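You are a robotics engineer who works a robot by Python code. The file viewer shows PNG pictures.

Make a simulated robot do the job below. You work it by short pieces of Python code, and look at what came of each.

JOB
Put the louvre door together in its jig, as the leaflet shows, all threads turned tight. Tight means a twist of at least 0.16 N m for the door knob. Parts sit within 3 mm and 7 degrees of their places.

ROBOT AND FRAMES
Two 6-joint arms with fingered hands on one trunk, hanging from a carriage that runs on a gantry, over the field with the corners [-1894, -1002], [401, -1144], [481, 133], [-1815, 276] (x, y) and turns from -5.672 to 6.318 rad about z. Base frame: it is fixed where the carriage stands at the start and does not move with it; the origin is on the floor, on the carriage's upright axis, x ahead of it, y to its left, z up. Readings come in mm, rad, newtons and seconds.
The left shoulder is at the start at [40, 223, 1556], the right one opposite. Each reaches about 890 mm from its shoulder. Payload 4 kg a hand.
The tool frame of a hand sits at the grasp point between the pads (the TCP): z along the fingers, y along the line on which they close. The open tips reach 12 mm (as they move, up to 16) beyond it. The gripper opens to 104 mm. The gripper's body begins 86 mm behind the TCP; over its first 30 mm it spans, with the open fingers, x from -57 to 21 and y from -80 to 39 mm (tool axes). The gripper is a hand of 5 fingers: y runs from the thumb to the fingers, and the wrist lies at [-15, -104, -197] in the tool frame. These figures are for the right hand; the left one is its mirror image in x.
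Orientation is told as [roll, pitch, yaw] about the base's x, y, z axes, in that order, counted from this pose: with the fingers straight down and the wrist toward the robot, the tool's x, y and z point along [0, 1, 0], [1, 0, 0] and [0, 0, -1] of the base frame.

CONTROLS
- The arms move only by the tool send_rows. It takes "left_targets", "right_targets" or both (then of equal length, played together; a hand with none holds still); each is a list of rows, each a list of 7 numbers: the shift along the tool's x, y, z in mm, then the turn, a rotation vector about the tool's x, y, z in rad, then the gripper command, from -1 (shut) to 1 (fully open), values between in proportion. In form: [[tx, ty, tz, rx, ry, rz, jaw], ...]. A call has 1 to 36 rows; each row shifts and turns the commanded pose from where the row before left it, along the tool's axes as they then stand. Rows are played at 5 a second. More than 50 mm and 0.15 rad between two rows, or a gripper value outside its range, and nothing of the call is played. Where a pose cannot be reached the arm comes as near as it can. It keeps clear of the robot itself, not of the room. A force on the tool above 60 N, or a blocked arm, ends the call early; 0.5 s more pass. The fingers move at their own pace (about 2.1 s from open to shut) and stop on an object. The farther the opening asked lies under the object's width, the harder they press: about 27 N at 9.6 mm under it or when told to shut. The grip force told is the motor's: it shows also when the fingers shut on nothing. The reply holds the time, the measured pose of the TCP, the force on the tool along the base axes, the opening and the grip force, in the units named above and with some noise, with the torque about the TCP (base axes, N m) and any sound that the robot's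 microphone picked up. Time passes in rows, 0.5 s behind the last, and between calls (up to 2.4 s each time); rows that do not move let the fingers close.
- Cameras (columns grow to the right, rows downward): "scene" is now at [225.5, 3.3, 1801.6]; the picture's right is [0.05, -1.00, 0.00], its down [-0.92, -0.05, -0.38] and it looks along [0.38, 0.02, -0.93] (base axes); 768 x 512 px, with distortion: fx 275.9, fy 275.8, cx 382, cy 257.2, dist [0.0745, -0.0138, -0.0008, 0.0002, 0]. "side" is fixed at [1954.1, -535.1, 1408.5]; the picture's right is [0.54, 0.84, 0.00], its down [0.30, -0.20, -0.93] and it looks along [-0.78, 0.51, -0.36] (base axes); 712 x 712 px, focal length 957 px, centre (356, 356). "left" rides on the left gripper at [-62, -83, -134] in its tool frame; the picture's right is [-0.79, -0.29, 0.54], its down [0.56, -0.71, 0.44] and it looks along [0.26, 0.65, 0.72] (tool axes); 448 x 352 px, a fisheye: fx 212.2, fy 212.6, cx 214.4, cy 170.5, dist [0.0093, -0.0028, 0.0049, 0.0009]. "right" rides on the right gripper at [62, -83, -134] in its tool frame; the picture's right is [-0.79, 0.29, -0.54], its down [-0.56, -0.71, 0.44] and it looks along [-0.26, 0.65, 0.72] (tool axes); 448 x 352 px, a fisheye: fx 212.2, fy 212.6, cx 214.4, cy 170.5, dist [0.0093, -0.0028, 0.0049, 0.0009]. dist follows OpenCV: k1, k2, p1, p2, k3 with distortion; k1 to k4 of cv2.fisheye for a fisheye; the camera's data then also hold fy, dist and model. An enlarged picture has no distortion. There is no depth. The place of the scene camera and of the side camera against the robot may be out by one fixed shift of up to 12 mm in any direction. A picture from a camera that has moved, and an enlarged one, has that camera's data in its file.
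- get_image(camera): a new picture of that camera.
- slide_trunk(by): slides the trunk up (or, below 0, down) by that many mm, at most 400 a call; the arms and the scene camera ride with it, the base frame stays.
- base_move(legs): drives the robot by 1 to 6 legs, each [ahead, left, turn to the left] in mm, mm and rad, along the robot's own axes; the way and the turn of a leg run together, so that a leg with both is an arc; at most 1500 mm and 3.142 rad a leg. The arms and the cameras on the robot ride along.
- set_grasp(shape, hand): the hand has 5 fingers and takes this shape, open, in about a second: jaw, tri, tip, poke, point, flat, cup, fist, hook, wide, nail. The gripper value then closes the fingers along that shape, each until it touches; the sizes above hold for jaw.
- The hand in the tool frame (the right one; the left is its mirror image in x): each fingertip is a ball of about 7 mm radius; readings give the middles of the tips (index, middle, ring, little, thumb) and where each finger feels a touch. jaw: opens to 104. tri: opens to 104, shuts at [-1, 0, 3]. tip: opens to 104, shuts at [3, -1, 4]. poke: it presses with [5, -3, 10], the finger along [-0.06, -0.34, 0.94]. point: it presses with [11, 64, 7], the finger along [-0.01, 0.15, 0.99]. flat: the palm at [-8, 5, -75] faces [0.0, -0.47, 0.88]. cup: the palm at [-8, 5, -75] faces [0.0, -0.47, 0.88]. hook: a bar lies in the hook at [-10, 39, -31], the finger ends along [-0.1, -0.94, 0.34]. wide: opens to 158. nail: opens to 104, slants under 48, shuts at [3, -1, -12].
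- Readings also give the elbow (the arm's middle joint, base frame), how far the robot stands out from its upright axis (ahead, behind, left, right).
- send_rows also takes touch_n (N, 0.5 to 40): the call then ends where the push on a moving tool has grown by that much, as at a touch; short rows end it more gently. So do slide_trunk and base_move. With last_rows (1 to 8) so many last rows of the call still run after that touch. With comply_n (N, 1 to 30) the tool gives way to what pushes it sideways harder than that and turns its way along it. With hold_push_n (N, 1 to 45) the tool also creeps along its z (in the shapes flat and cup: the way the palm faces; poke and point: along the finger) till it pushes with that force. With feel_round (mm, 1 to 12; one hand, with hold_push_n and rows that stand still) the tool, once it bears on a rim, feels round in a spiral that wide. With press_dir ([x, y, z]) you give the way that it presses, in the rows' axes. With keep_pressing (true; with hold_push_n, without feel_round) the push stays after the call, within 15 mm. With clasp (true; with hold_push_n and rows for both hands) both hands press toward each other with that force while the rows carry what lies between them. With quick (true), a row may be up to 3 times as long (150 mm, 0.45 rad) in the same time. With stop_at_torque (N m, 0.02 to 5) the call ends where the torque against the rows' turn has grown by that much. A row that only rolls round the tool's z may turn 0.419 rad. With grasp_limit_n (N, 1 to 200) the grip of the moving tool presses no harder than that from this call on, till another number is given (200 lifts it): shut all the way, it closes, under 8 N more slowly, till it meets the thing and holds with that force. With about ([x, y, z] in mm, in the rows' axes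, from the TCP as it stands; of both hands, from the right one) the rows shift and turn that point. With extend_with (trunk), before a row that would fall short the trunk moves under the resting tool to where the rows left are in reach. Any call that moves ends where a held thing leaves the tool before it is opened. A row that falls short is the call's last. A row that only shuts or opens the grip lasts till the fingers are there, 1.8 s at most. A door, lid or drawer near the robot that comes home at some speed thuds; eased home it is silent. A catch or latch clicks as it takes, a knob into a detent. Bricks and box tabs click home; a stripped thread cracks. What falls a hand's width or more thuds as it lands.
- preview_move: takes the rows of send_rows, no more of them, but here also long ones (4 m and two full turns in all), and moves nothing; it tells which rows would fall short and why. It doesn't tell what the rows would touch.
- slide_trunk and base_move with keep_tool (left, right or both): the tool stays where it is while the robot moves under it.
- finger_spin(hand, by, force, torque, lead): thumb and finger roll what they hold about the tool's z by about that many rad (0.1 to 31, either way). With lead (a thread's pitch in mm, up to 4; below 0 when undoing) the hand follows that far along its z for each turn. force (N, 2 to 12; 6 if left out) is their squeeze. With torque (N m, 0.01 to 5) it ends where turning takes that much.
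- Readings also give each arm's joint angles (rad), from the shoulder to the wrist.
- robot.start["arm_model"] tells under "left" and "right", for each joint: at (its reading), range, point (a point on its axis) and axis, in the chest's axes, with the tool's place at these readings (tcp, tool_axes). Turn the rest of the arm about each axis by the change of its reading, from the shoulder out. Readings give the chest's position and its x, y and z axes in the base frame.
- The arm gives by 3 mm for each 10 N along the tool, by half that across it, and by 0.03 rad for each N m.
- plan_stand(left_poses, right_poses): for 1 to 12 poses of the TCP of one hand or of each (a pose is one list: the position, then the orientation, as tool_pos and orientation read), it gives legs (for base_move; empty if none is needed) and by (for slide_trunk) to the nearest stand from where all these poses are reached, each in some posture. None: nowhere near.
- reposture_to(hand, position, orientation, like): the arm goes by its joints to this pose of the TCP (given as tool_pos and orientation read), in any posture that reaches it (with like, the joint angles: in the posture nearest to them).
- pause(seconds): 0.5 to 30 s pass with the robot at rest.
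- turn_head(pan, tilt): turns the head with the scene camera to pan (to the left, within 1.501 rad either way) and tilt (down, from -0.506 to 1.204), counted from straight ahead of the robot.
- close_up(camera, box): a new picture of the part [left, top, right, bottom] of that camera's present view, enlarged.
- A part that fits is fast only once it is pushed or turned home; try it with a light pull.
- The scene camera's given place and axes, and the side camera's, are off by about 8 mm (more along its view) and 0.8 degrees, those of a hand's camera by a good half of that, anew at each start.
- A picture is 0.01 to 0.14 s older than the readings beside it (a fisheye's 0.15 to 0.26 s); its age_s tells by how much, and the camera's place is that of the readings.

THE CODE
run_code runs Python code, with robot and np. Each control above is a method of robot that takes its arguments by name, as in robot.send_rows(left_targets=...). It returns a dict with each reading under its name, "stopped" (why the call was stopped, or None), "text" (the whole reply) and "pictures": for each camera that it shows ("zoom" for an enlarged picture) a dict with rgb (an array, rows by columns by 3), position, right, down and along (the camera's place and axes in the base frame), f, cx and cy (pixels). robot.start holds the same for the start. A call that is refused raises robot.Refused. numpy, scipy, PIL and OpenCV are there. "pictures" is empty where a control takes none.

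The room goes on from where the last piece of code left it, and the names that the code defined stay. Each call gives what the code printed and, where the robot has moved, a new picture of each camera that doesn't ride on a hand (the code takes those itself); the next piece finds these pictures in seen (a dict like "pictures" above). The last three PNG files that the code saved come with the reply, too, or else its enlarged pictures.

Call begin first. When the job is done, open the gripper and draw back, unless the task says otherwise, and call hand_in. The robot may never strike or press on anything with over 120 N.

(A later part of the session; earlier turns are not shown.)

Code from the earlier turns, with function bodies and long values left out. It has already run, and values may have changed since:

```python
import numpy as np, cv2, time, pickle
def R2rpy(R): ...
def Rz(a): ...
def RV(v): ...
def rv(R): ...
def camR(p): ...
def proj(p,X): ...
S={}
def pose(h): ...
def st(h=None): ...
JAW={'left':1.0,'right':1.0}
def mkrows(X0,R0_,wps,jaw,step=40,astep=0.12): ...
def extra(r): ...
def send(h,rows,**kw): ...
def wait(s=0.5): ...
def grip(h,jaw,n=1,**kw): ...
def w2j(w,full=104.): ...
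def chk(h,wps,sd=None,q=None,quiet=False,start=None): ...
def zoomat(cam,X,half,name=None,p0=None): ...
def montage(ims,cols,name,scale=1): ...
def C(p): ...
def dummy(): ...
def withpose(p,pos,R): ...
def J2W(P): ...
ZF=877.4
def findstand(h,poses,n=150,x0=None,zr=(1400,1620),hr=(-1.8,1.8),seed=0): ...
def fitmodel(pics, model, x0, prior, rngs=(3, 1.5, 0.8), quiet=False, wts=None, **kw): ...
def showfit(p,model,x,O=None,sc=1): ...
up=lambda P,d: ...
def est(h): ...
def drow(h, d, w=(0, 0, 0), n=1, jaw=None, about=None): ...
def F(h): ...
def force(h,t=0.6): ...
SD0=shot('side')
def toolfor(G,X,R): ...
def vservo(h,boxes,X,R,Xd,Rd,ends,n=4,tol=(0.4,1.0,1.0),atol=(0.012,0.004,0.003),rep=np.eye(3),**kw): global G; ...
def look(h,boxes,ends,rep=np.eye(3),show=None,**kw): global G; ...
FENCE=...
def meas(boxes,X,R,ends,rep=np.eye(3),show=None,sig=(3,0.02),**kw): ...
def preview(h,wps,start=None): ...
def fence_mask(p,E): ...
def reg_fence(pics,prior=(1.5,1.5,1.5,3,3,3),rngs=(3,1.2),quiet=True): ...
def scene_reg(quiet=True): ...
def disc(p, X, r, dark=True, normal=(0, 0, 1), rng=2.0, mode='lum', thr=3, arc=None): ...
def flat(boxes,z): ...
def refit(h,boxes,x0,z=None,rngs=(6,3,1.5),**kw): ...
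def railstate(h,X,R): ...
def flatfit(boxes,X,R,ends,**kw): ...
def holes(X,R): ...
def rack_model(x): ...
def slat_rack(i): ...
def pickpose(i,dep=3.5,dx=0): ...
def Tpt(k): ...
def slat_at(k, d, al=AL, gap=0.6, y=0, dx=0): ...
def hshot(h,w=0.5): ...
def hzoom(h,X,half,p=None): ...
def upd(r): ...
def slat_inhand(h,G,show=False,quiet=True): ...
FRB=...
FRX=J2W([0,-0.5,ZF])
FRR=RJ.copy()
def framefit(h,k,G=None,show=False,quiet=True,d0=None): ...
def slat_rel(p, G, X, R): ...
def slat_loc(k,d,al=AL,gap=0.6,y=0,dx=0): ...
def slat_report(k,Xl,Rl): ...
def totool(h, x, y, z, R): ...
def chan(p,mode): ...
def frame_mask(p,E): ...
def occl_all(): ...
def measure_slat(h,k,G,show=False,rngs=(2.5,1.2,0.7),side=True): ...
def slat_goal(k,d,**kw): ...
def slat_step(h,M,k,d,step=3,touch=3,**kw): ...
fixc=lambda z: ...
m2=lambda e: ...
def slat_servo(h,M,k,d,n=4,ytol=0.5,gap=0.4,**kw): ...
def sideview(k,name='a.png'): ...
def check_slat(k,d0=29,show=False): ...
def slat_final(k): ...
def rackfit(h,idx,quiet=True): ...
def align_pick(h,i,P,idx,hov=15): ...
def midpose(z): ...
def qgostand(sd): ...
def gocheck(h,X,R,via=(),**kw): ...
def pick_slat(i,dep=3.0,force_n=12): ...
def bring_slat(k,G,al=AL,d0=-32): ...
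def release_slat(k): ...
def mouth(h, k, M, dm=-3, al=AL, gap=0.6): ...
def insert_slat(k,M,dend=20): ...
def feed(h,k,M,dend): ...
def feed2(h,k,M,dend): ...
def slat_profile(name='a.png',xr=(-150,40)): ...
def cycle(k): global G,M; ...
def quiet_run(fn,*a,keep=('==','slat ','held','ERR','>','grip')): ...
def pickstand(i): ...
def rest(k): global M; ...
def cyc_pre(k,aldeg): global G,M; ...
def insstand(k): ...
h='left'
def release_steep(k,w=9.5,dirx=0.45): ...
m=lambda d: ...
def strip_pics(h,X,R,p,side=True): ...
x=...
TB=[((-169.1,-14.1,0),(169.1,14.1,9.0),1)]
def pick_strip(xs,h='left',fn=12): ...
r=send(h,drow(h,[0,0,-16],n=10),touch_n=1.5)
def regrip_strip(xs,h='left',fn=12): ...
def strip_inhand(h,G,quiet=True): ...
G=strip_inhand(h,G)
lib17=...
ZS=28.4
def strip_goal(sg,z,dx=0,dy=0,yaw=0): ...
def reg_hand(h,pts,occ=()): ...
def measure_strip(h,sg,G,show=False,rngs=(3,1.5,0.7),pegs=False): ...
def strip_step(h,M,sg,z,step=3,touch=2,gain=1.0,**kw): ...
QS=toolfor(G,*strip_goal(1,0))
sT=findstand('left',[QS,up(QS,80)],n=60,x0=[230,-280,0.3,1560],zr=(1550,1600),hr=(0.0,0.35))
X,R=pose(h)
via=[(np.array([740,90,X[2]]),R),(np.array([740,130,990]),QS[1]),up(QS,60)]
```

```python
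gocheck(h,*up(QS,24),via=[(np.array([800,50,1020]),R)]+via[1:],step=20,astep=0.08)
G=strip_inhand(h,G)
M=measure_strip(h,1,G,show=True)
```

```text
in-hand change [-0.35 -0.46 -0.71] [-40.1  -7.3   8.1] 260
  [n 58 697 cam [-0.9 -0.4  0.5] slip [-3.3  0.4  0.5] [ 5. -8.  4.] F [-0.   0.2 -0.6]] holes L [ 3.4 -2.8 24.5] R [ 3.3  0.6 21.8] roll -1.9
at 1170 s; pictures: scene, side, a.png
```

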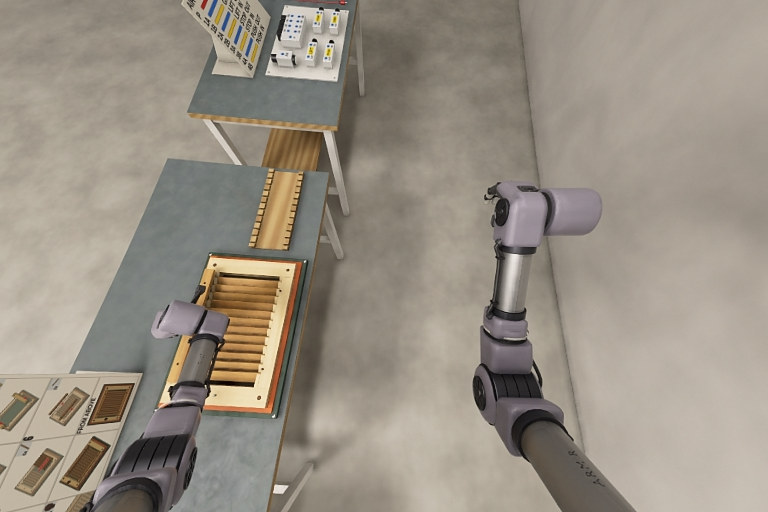

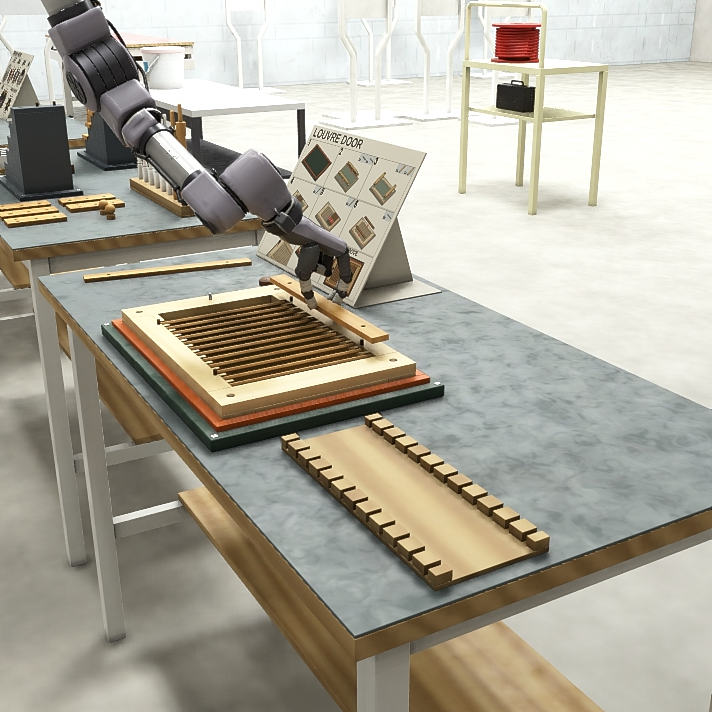

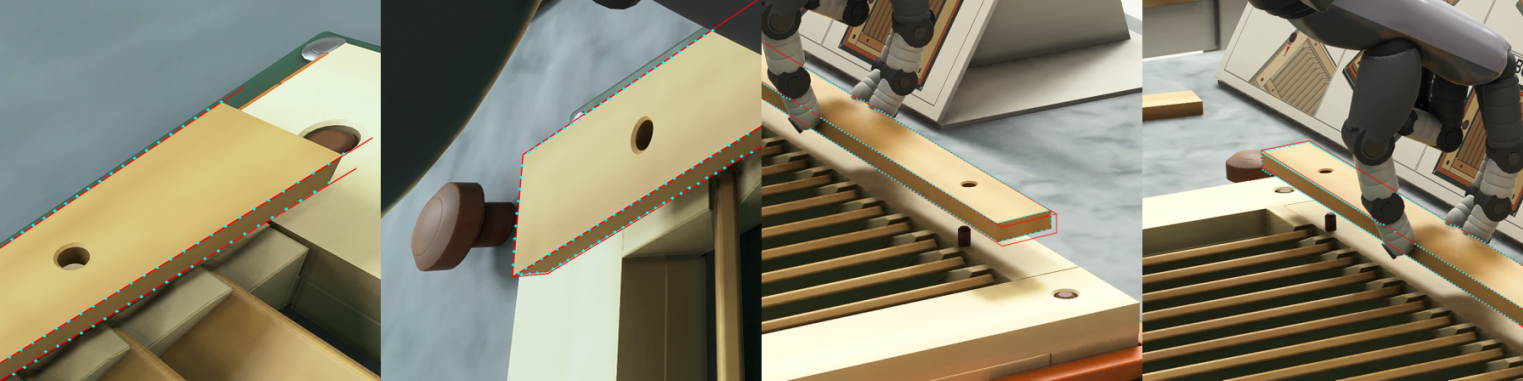

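```python
X,R=M['X'],M['R']; ps=M['ps']
m3=lambda e:([((-e[6]/2,-e[7]/2,0),(e[6]/2,e[7]/2,9.0),1)],X+R@e[:3],R@RV(e[3:6]))
for e0 in ([2.5,0,0,0,0,0,333,28.2],[5,0,0,0,0,0,338,28.2]):
    e,obs=fitmodel(ps,m3,e0,[3,1.5,1.5,0.03,0.02,0.02,4,0.5],rngs=(3,1.5,0.7),mode='sat',step=3,thr=2.5,inner=True,occl=occl_all()[:1])
_,X2,R2=m3(e)
montage([cv2.resize(showfit(ps[i],m3,e,obs[i]),(560,560),interpolation=cv2.INTER_AREA) for i in (0,2,3,4)],2,'a.png',0.9)
for i,a in((0,-120.5),(2,120.5),(3,-120.5),(4,120.5)):
    c_,r_,e_=disc(ps[i],X2+R2@[a,0,9],3.35); print(i,np.round(R2.T@(c_-X2),2),round(r_,2),round(e_,2))
```

```text
fit [-0.1338, 0.0243, 0.0489, -0.0035, -0.001, 0.0009, 337.0486, 28.0948] n/mad [(71, 0.08), (76, 0.05), (90, 0.05), (233, 0.05), (238, 0.06)] sd [0.134, 0.04, 0.042, 0.002, 0.0, 0.0, 0.325, 0.061]
fit [-0.1234, 0.0223, 0.0467, -0.0035, -0.001, 0.0008, 337.0926, 28.0952] n/mad [(71, 0.08), (76, 0.05), (90, 0.06), (233, 0.05), (238, 0.06)] sd [0.134, 0.04, 0.042, 0.002, 0.0, 0.0, 0.325, 0.061]
0 [-118.      0.49    8.99] 3.36 0.03
2 [119.66   0.47   9.03] 3.3 0.04
3 [-120.5    -0.01    9.  ] 4.04 0.02
4 [120.14  -0.03   9.  ] 4.03 0.02
at 1170 s; pictures: a.png
```

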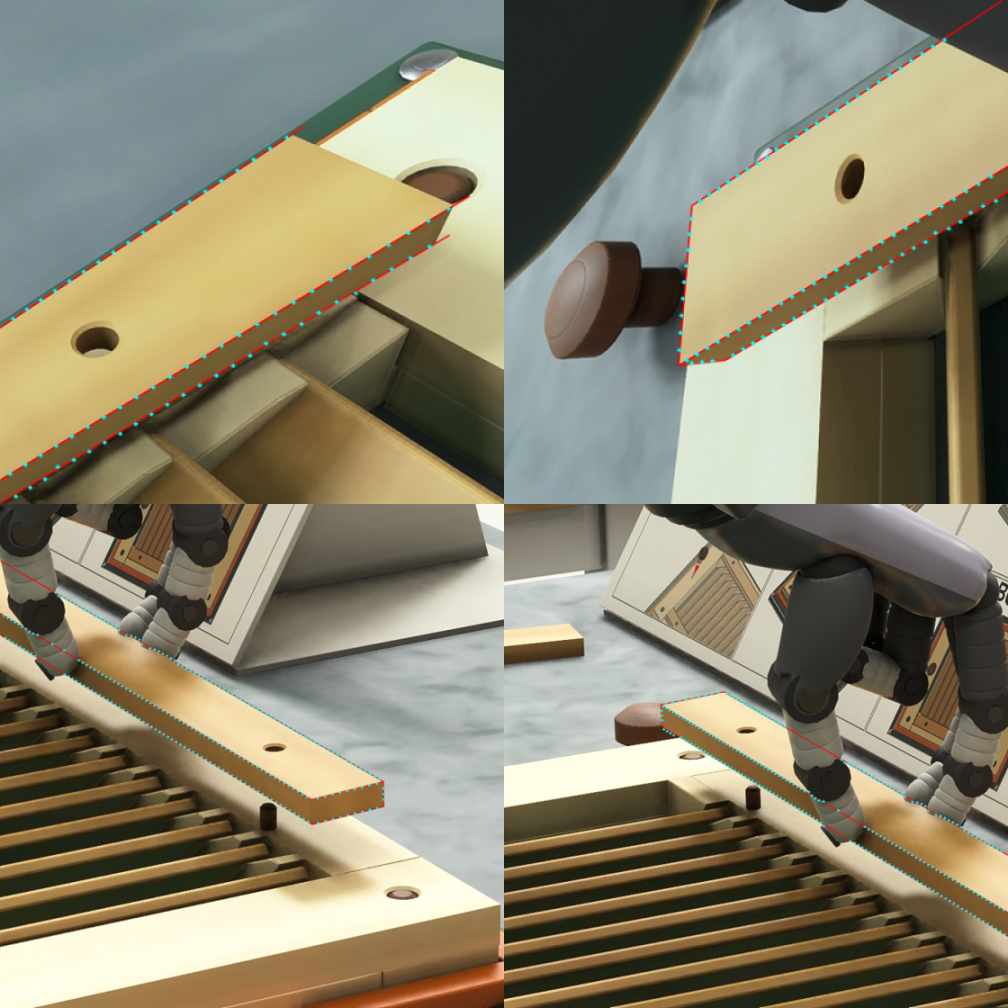

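```python
lib18=r'''
def reg_door(pics,prior,occ=(),rngs=(3,1.5,0.7),show=None):
    m=lambda d:(FRB,FRX+FRR@d[:3],FRR@RV(d[3:]))
    d,obs=fitmodel(pics,m,np.zeros(6),prior,rngs=rngs,quiet=True,mode='G',thr=5,inner=True,occl=[FENCE]+list(occ)+occl_all()[1:],step=4)
    if show: montage([cv2.resize(showfit(q,m,d,o)[:,:q['rgb'].shape[0]],(448,448),interpolation=cv2.INTER_AREA) for q,o in zip(pics,obs)],4,show,0.75)
    _,Xf,Rf=m(d); Rc=FRR@Rf.T
    fixp=lambda P:FRX+Rc@(P-Xf)
    return (lambda z:withpose(z,fixp(z['position']),Rc@camR(z))),fixp,Rc,d,fitmodel.n
'''
open('lib18.py','w').write(lib18); exec(lib18)
occ=[(M['X'],M['R'],[TB[0][:2]])]
zs_=[C(zoomat('side',J2W([a,b,ZF+20]),59,p0=C(SD0))) for a,b in((190,-110),(190,110),(-190,-110),(-190,110),(0,-140))]
fs,_,_,d,n=reg_door(zs_,[0.7,0.7,0.5,0.0005,0.0005,0.002],occ); print('side',np.round(d,4),n,np.round(fitmodel.sd,3))
p=hshot(h); pts=[[200,135,28],[215,60,28],[170,40,20],[215,-40,28],[120,146,28],[-190,130,28],[-170,60,20]]
zh=[hzoom(h,J2W(np.array(q)+[0,0,ZF]),36,p) for q in pts]+[p]
fh,fp,Rc,d,n=reg_door(zh,[1.2,1.2,1.0,0.002,0.002,0.003],occ,show='a.png'); print('hand',np.round(d,4),n,np.round(fitmodel.sd,3))
```

```text
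side [-0.185  0.468 -0.075 -0.     0.001  0.001] 527 [0.318 0.116 0.124 0.    0.    0.   ]
hand [-0.877 -0.944  0.748 -0.002  0.001  0.001] 256 [0.11  0.338 0.106 0.001 0.001 0.001]
at 1171 s; pictures: scene, side, a.png
```

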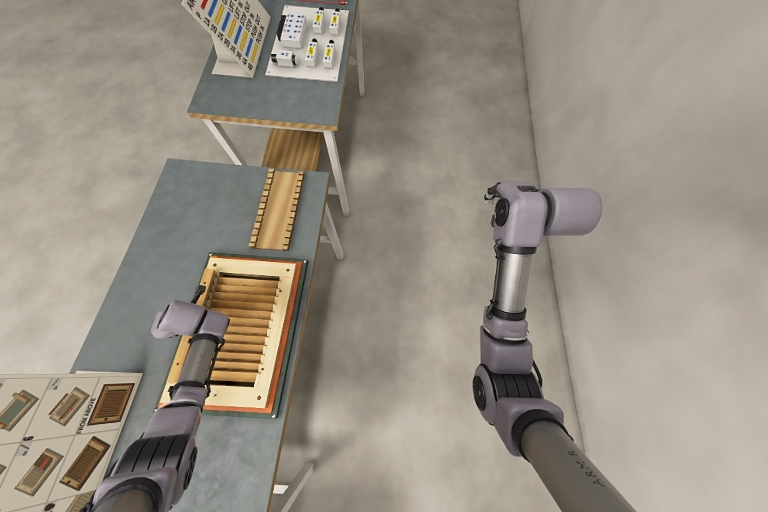

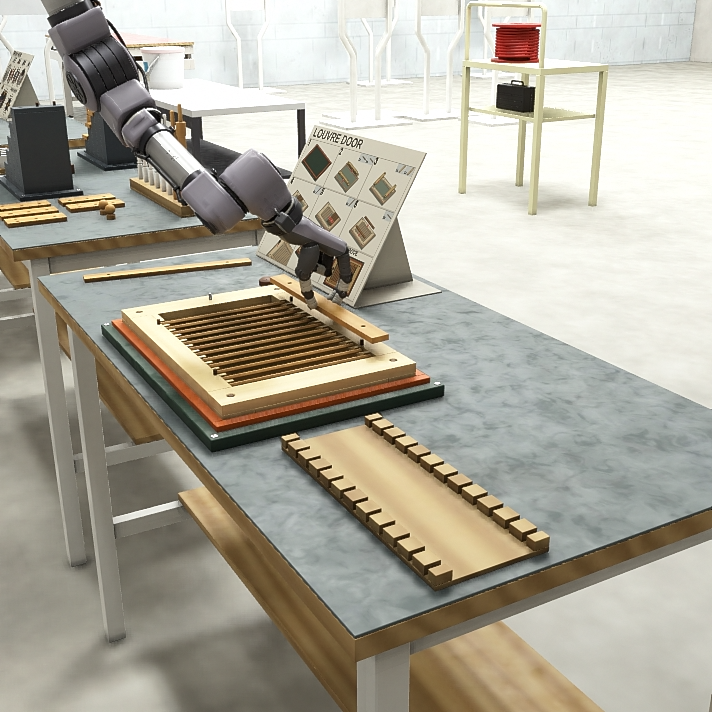

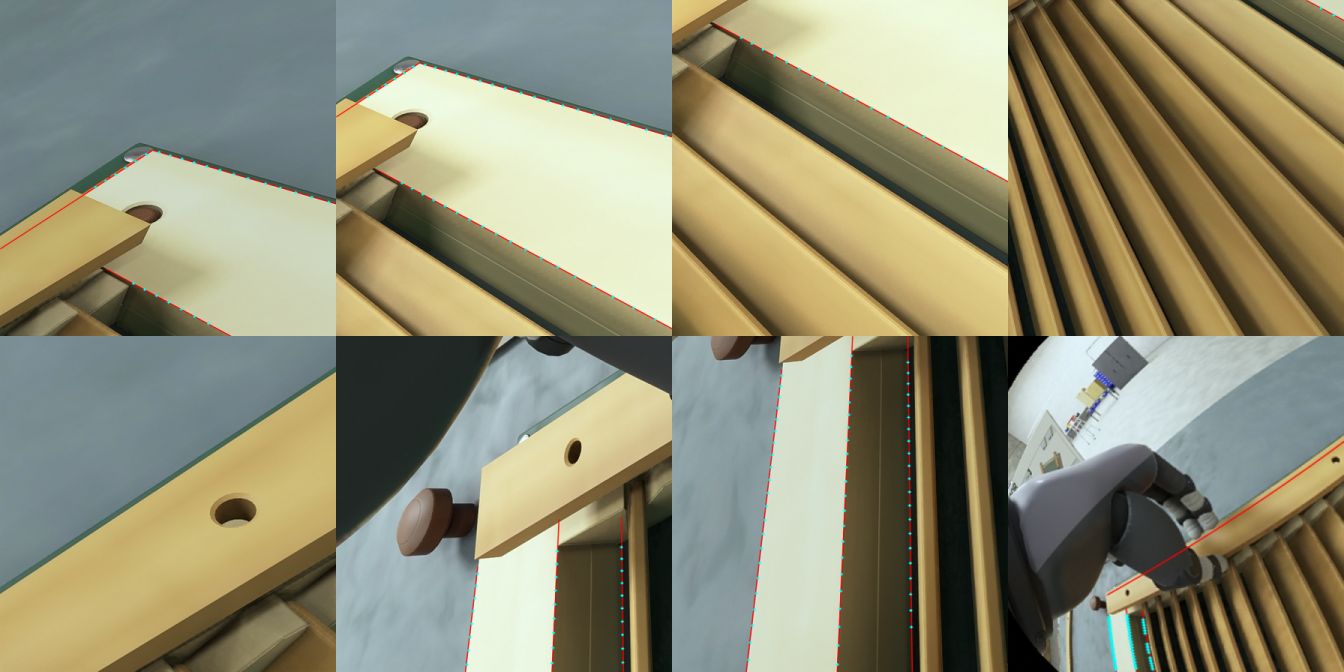

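```python
lib19=r'''
def side_reg(occ=()):
    zs_=[C(zoomat('side',J2W([a,b,ZF+20]),59,p0=C(SD0))) for a,b in((190,-110),(190,110),(-190,-110),(-190,110),(0,-140))]
    return reg_door(zs_,[0.7,0.7,0.5,0.0005,0.0005,0.002],occ)[0]
STRIPS=[]
def measure_strip(h,sg,G,show=False,rngs=(3,1.5,0.7)):
    p=hshot(h); Xt,Rt=p['T']; X,R=Xt+Rt@G[0],Rt@G[1]; occ=[(X,R,[TB[0][:2]])]+STRIPS
    pts=[[200,sg*135,28],[200,sg*135-70,28],[-190,sg*130,28],[-180,sg*135-70,20],[110,sg*146,28],[40,sg*146,28]] if sg>0 else [[200,-135,28],[200,-60,28],[-190,-130,28],[110,-146,28],[40,-146,28],[-40,-146,28],[150,146,28]]
    zh=[]
    for q in pts:
        P=J2W(np.array(q)+[0,0,ZF]); uv=proj(p,P)
        if np.hypot(*(uv-[214,170]))<235 and 4<uv[1]<348 and 4<uv[0]<444: zh.append(hzoom(h,P,36,p))
    fh,fp,Rc,d,nf=reg_door(zh+[p],[1.2,1.2,1.0,0.002,0.002,0.003],occ)
    Xt,Rt=fp(Xt),Rc@Rt; X,R=Xt+Rt@G[0],Rt@G[1]
    ps=[fh(hzoom(h,X+R@[a,0,5],hf,p)) for a,hf in((-142,38),(-70,45),(142,32))]
    ps+=[FS(C(zoomat('side',X+R@[a,0,0],59,p0=C(SD0)))) for a in(-110,110)]
    m2=lambda e:(TB,X+R@e[:3],R@RV(e[3:]))
    e,obs=fitmodel(ps,m2,np.zeros(6),[1.5,1.5,1.5,0.03,0.02,0.02],rngs=rngs,quiet=True,mode='sat',step=3,thr=2.5,inner=True,occl=occl_all()[:1])
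    if show: montage([cv2.resize(showfit(ps[i],m2,e,obs[i]),(448,448),interpolation=cv2.INTER_AREA) for i in (0,2,3,4)],4,'a.png',0.85)
    ns=fitmodel.n; _,Xn,Rn=m2(e)
    H=np.array([FRR.T@(Xn+Rn@[a,0,0]-FRX)-[-a,sg*115.7,ZS] for a in(120.6,-120.6)])
    hc=disc(ps[0],Xn+Rn@[-120.5,0,8.4],3.35)[0]; hc=FRR.T@(hc-FRX)-[120.6,sg*115.7,0]
    roll=np.degrees(np.arcsin(Rn[2,1]))
    print('  [n %d %d cam %s slip %s %s F %s] holes L %s R %s (hand cam %s) roll %.1f'%(nf,ns,np.round(d[:3],1),np.round(e[:3],1),np.round(e[3:]*1000),np.round(F(h),1),np.round(H[0],1),np.round(H[1],1),np.round(hc[:2],1),roll))
    return dict(G=(Rt.T@(Xn-Xt),Rt.T@Rn),X=Xn,R=Rn,T=(Xt,Rt),H=H,ns=ns,ps=ps,hc=hc)
'''
open('lib19.py','w').write(lib19); exec(lib19)
TB=[((-168.7,-14.05,0),(168.7,14.05,9.0),1)]
FS=side_reg(occ)
M=measure_strip(h,1,G)
strip_step(h,M,1,13); M=measure_strip(h,1,M['G'],show=True)
```

```text
[n 239 706 cam [-0.9 -1.   0.8] slip [-1.3 -0.  -0.3] [-0. -7.  4.] F [ 0.2  0.  -0.3]] holes L [ 1.6 -1.6 23.5] R [ 1.6  1.4 21. ] (hand cam [1.6 0.9]) roll -2.3
  [n 379 690 cam [-0.2  0.2  1.2] slip [-0.4  0.3  0.4] [ 2. -5.  2.] F [-0.1 -0.  -0.5]] holes L [ 0.3 -0.5 14.2] R [ 0.3 -0.2 13.6] (hand cam [-0.1 -0.3]) roll -0.0
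at 1173 s; pictures: scene, side, a.png
```

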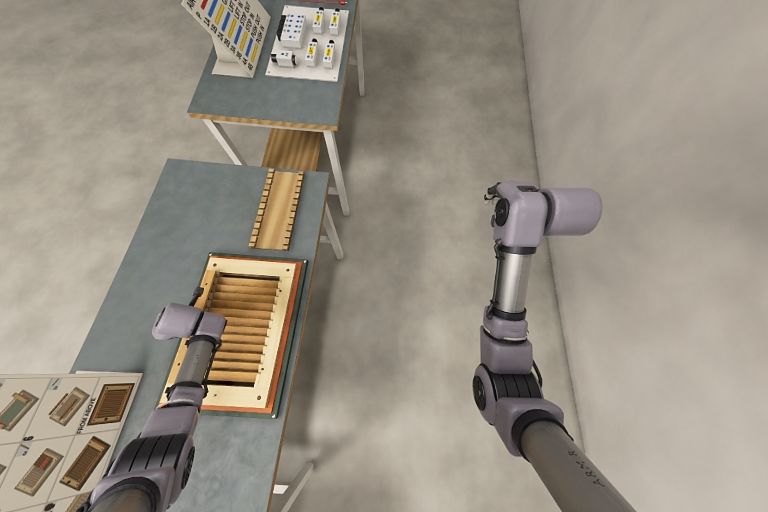

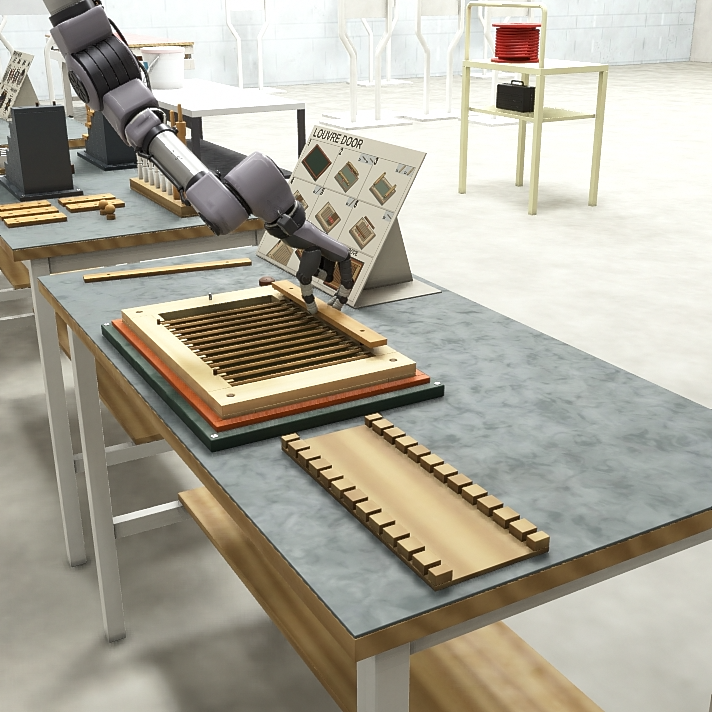

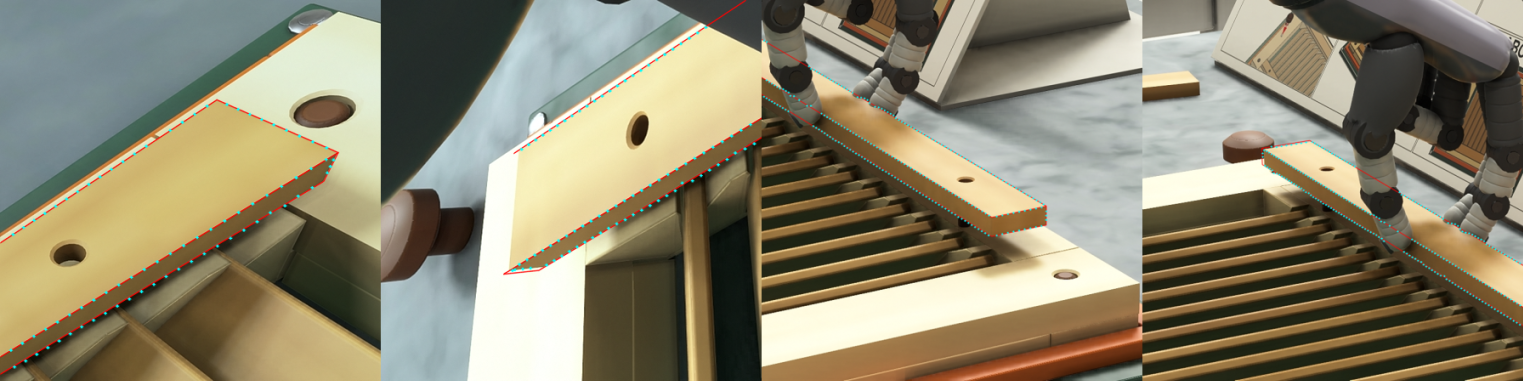

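```python
r=send(h,drow(h,[0,0,-8.5],n=9),touch_n=1.5); print(r['stopped'])
M=measure_strip(h,1,M['G'],show=True,rngs=(4.5,2.5,1.2,0.7))
```

```text
stopped in row 9 (left hand): the force on the tool changed by as much as was asked; the commanded pose now lies on the row's line, as far along as the tool got
  [n 355 684 cam [0.2 0.2 0.6] slip [-0.6  0.2  0.3] [ 5.  4. -3.] F [-0.8 -0.6  0.7]] holes L [0.7 0.3 7.5] R [ 0.7 -0.1  7.5] (hand cam [-0.4 -0. ]) roll 0.3
at 1176 s; pictures: scene, side, a.png
```

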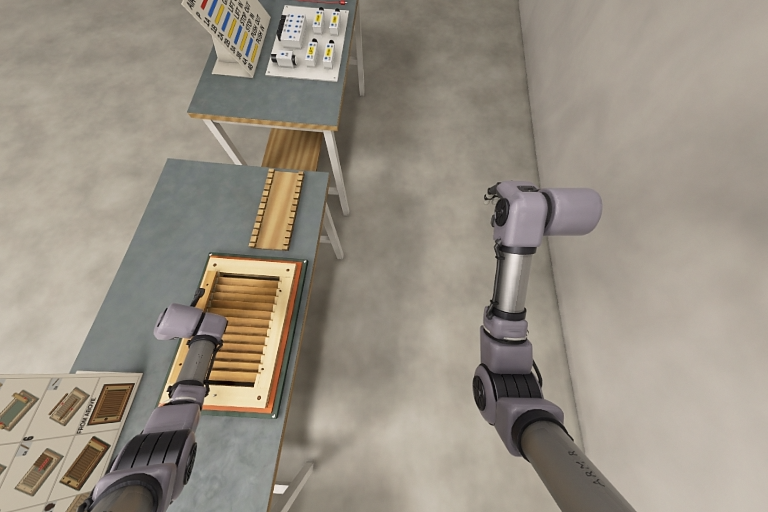

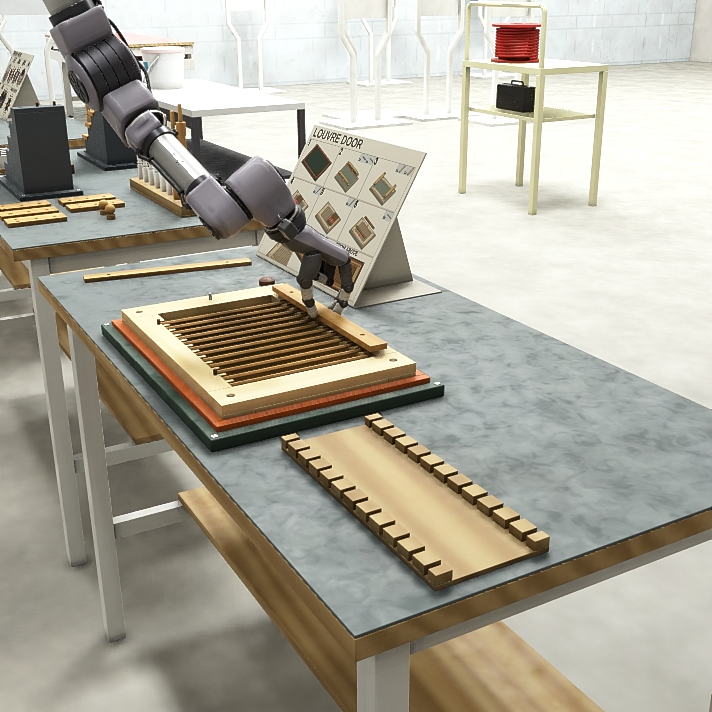

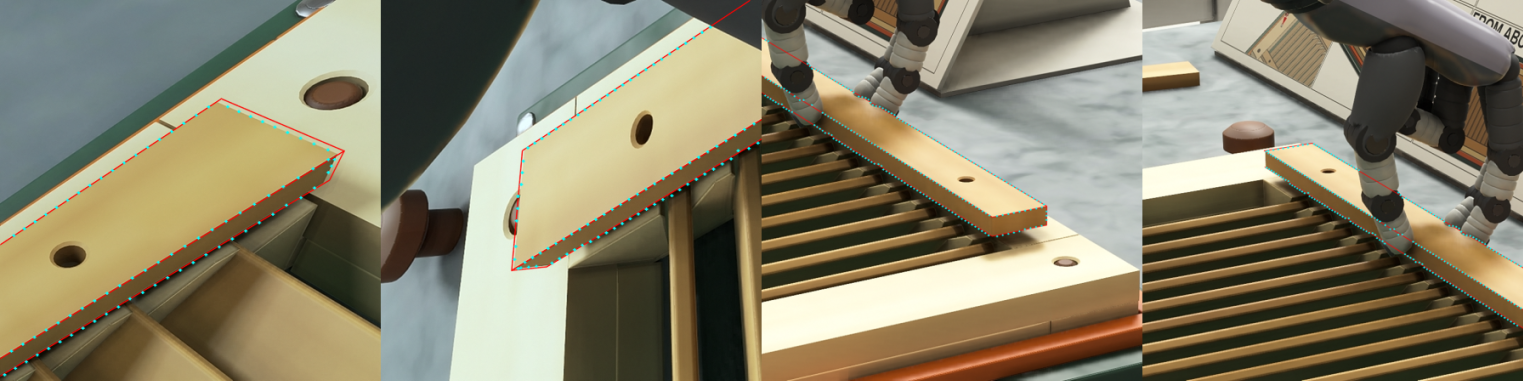

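```python
import re
src={}
for i in ['']+list(range(2,20)):
    t=open(f'lib{i}.py').read()
    for m_ in re.finditer(r'^def (\w+)\(.*?(?=^\S)',t+'\nX',flags=re.S|re.M):
        src[m_.group(1)]=m_.group(0)
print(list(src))
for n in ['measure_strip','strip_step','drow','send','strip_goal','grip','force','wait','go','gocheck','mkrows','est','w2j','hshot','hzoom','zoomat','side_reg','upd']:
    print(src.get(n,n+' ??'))
```

```text
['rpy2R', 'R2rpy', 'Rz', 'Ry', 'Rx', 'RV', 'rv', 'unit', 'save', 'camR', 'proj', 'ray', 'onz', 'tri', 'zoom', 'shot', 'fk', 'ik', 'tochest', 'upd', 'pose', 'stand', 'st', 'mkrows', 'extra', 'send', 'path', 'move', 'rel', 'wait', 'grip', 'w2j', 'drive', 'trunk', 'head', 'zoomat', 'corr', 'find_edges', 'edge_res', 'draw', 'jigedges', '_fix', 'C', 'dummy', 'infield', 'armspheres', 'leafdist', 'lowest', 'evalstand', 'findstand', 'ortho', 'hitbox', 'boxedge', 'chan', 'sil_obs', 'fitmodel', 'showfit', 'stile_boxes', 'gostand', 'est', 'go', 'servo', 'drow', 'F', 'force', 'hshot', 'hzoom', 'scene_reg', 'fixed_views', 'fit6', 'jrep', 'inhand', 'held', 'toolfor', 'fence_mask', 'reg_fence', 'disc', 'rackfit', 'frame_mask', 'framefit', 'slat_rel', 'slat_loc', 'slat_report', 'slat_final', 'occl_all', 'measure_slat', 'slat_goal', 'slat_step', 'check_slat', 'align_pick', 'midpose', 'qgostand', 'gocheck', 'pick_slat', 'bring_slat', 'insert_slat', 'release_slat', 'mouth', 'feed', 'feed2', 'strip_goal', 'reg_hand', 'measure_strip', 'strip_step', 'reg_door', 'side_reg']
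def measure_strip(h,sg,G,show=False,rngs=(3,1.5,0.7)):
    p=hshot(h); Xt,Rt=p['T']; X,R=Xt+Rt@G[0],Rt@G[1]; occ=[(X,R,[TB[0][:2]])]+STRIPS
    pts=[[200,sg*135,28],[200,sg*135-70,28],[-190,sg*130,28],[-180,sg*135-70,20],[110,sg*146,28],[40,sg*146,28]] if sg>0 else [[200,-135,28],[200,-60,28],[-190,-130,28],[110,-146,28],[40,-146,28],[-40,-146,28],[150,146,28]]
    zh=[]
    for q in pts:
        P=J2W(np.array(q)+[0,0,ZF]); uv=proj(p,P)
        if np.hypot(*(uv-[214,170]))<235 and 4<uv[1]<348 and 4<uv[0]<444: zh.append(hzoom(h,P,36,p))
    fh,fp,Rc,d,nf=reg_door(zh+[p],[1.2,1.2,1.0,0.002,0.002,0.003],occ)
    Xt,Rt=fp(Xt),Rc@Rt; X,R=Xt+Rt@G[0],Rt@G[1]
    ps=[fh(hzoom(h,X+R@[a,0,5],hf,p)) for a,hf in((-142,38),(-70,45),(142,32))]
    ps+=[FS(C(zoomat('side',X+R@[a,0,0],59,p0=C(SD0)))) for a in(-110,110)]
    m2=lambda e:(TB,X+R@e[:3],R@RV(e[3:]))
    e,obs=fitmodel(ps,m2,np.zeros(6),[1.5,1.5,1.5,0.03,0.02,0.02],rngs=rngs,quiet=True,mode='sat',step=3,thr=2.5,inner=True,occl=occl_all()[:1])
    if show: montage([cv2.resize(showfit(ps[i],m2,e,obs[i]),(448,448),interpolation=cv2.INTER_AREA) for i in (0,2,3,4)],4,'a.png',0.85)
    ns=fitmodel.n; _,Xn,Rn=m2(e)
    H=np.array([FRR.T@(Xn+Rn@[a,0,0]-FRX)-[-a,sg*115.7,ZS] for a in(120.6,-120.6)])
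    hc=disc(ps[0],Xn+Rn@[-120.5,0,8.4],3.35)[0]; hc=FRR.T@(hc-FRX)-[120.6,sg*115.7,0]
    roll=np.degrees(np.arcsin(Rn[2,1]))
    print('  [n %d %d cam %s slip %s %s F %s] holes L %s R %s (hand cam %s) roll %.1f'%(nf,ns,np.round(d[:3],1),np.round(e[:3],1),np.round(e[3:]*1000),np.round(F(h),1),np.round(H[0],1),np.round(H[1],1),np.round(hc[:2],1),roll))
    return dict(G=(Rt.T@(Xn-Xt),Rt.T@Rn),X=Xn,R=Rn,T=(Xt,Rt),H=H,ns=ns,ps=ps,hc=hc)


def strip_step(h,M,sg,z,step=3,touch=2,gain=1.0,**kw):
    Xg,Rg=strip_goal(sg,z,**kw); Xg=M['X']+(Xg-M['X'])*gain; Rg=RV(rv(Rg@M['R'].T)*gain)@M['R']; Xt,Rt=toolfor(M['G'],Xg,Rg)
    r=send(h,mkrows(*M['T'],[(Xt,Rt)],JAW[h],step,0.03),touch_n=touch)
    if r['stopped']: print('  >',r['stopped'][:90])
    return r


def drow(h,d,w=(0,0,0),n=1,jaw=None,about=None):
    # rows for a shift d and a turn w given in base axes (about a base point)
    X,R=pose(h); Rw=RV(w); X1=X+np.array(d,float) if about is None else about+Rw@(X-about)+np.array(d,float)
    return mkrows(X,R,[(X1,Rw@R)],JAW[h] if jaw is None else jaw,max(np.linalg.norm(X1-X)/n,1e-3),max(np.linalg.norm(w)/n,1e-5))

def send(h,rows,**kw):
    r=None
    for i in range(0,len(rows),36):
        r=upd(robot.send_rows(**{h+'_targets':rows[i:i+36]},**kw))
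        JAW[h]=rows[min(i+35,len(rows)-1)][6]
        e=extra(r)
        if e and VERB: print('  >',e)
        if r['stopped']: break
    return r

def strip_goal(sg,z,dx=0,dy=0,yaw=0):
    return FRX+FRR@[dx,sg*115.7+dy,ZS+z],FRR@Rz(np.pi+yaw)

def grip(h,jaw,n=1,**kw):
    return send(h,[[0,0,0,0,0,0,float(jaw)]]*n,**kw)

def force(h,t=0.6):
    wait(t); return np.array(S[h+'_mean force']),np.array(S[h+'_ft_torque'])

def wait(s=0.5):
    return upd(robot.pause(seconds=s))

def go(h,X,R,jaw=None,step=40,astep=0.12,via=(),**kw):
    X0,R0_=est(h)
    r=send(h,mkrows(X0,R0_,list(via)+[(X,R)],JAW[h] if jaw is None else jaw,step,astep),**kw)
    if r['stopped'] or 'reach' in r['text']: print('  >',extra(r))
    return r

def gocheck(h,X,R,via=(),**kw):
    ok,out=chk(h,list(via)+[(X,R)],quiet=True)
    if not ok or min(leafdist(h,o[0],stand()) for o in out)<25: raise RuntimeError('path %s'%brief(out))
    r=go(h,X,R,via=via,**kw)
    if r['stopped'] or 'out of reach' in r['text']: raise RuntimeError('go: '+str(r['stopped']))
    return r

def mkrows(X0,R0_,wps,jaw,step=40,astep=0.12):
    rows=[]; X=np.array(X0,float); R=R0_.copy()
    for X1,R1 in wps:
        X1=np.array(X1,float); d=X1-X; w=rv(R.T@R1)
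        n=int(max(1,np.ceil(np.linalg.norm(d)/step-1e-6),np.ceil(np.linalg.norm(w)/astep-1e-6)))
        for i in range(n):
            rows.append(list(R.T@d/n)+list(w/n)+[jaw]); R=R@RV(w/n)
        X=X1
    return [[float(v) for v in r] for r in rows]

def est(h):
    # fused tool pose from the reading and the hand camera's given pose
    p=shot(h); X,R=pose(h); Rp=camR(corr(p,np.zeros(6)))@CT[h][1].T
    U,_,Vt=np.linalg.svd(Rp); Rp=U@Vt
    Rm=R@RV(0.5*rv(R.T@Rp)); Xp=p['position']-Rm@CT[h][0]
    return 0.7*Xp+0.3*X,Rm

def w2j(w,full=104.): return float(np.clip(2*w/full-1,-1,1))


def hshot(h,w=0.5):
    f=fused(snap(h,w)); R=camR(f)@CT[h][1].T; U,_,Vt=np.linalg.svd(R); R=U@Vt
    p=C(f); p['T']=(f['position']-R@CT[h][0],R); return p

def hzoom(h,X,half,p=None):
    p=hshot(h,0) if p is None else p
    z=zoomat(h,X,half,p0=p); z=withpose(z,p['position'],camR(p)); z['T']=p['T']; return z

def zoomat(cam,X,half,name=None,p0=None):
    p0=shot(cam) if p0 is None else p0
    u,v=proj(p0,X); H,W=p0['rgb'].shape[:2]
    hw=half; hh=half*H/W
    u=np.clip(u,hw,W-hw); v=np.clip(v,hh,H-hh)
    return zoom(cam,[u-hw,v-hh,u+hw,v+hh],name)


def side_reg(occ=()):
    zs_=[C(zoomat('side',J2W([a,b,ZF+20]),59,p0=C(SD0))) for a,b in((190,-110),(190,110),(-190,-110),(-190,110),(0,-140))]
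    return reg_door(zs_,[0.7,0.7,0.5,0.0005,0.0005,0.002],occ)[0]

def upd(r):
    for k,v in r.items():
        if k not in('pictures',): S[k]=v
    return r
at 1176 s; pictures: none, as the robot has not moved
```

```python
M=measure_strip('left',1,M['G'],show=True); print(force('left'))
```

```text
[n 354 683 cam [0.2 0.2 0.6] slip [0. 0. 0.] [ 0.  0. -0.] F [-0.3 -0.2  0.7]] holes L [0.7 0.3 7.5] R [ 0.7 -0.1  7.5] (hand cam [-0.5 -0.1]) roll 0.4
(array([-0.54, -0.43,  0.79]), array([ 0.01,  0.  , -0.01]))
at 1177 s; pictures: scene, side, a.png
```

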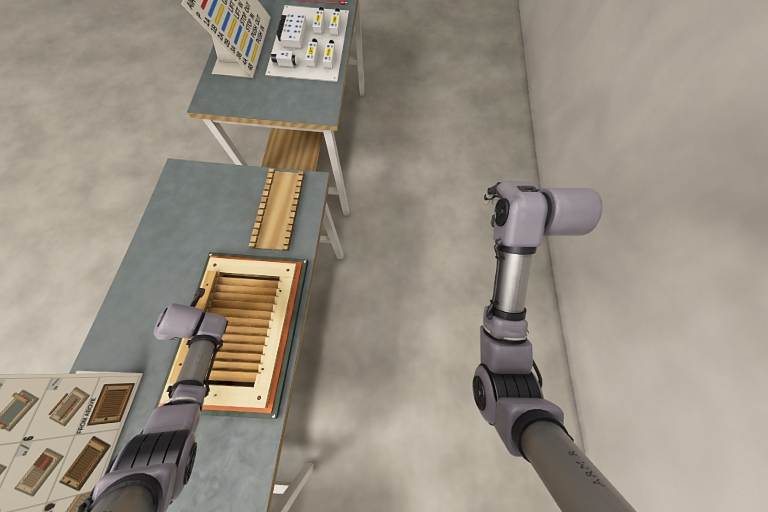

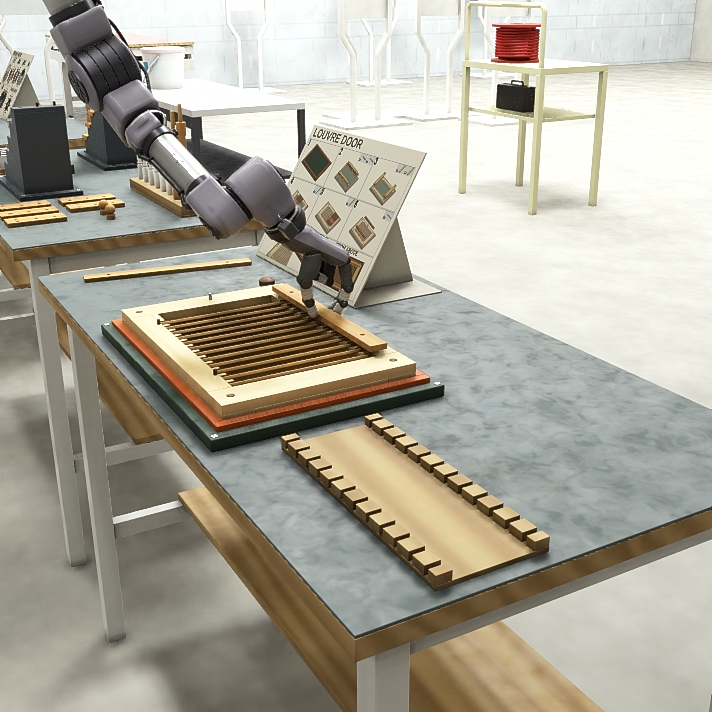

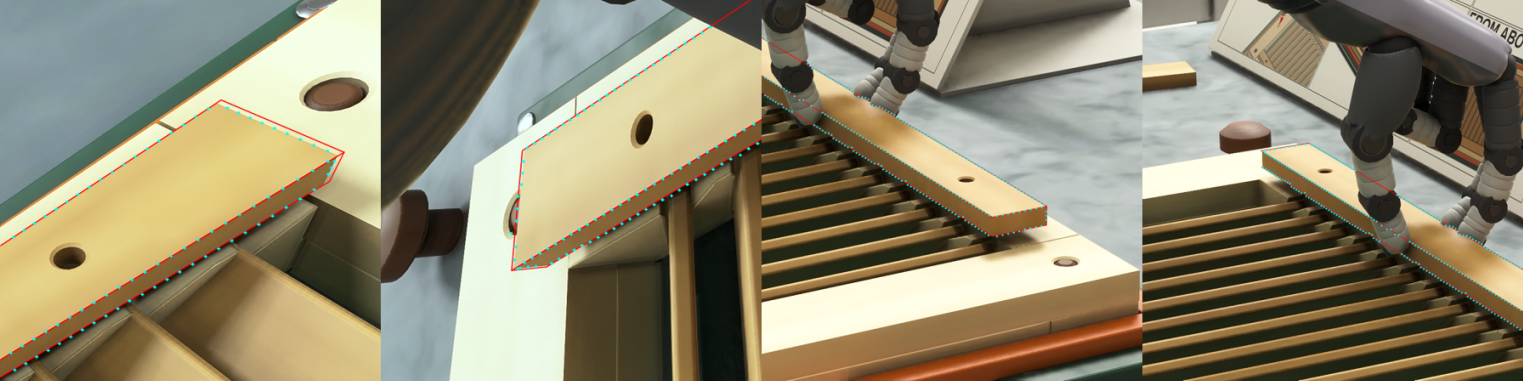

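```python
h='left'
r=send(h,drow(h,[-0.4,-0.3,-4],n=8),touch_n=4); print(r['stopped'],force(h),S.get(h+'_touch'))
M=measure_strip('left',1,M['G'],show=True)
```

```text
stopped in row 7 (left hand): the force on the tool changed by as much as was asked; the commanded pose now lies on the row's line, as far along as the tool got (array([-0.64, -0.12, -0.44]), array([ 0.  , -0.01, -0.02])) [[-6.5, 12.4, 4.2], [10.0, 10.8, 3.9], None, None, [1.2, -16.4, 4.8]]
  [n 352 679 cam [-0.4 -0.3  0.7] slip [ 0.3 -0.  -0.4] [-19. -16.  -0.] F [ 0.2  0.  -0.8]] holes L [-0.   0.2  8.2] R [-0.1 -0.2  4.4] (hand cam [-0.9 -0.4]) roll -0.7
at 1180 s; pictures: scene, side, a.png
```

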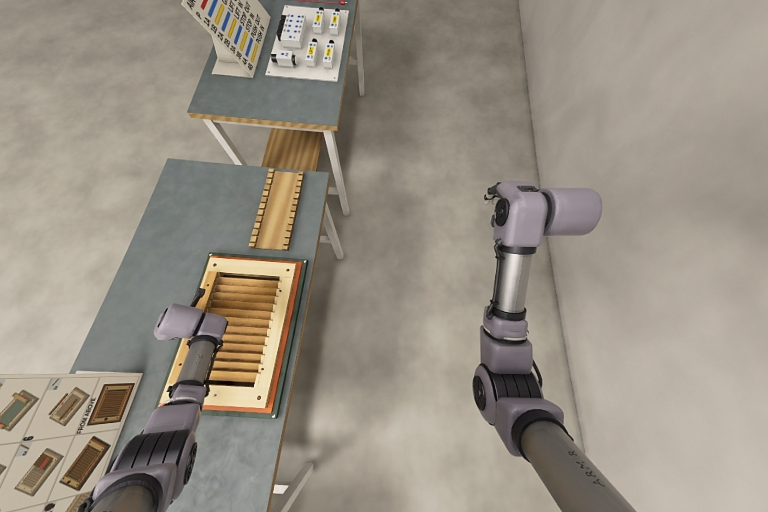

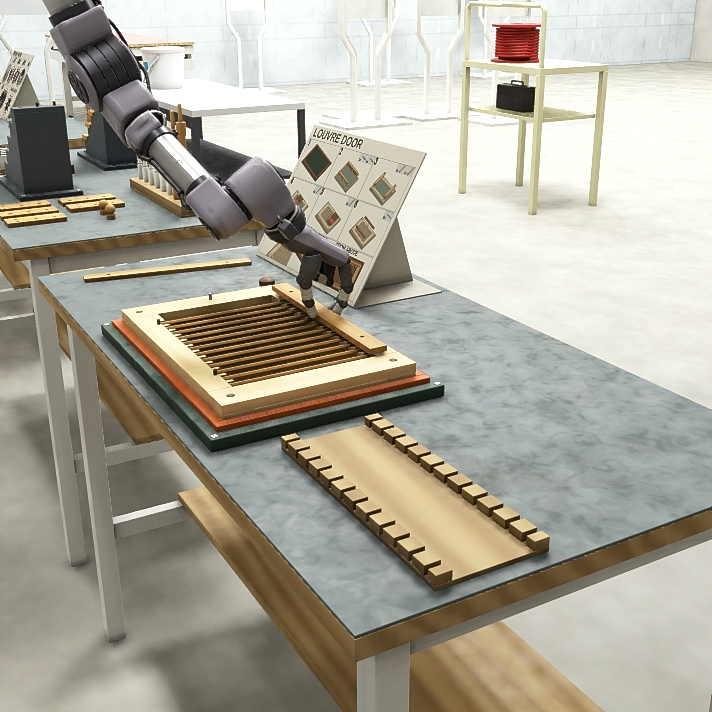

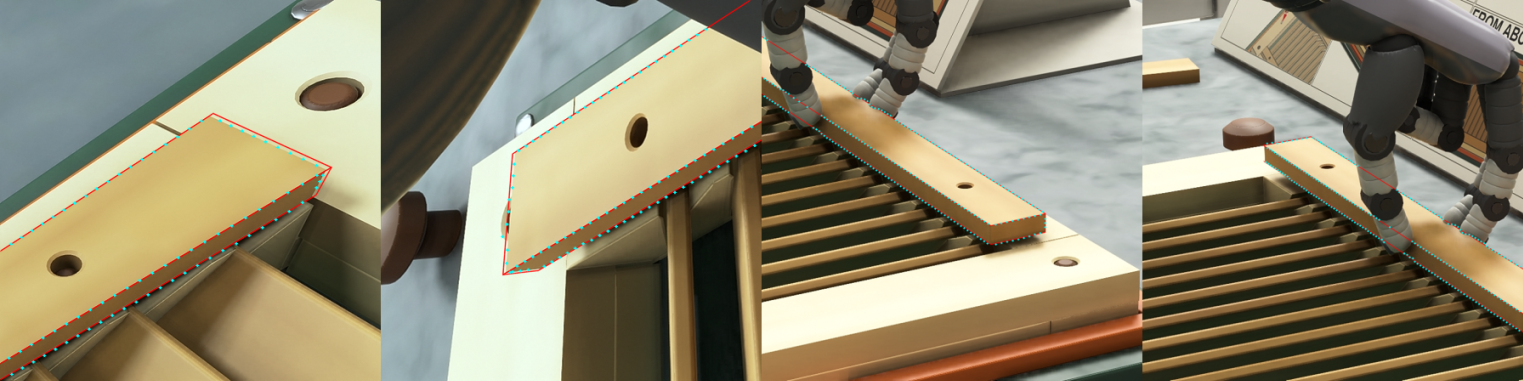

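```python
p=hshot(h); 
Xs,Rs=M['X'],M['R']
HL=Xs+Rs@[120.5,0,9]; HR=Xs+Rs@[-120.5,0,9]
z1=hzoom(h,HL,30,p); z2=hzoom(h,HR,30,p)
zs=zoomat('side',HL-[0,0,8],30,p0=C(SD0)); zs2=zoomat('side',HR-[0,0,8],30,p0=C(SD0))
montage([cv2.resize(z['rgb'],(700,int(700*z['rgb'].shape[0]/z['rgb'].shape[1])),interpolation=cv2.INTER_CUBIC)[:550] for z in (z1,z2,zs,zs2)],2,'a.png',1.0)
print(FRR.T@(HL-FRX),FRR.T@(HR-FRX))
```

```text
[-120.407  115.761   45.552] [120.564 115.35   41.777]
at 1181 s; pictures: scene, side, a.png
```

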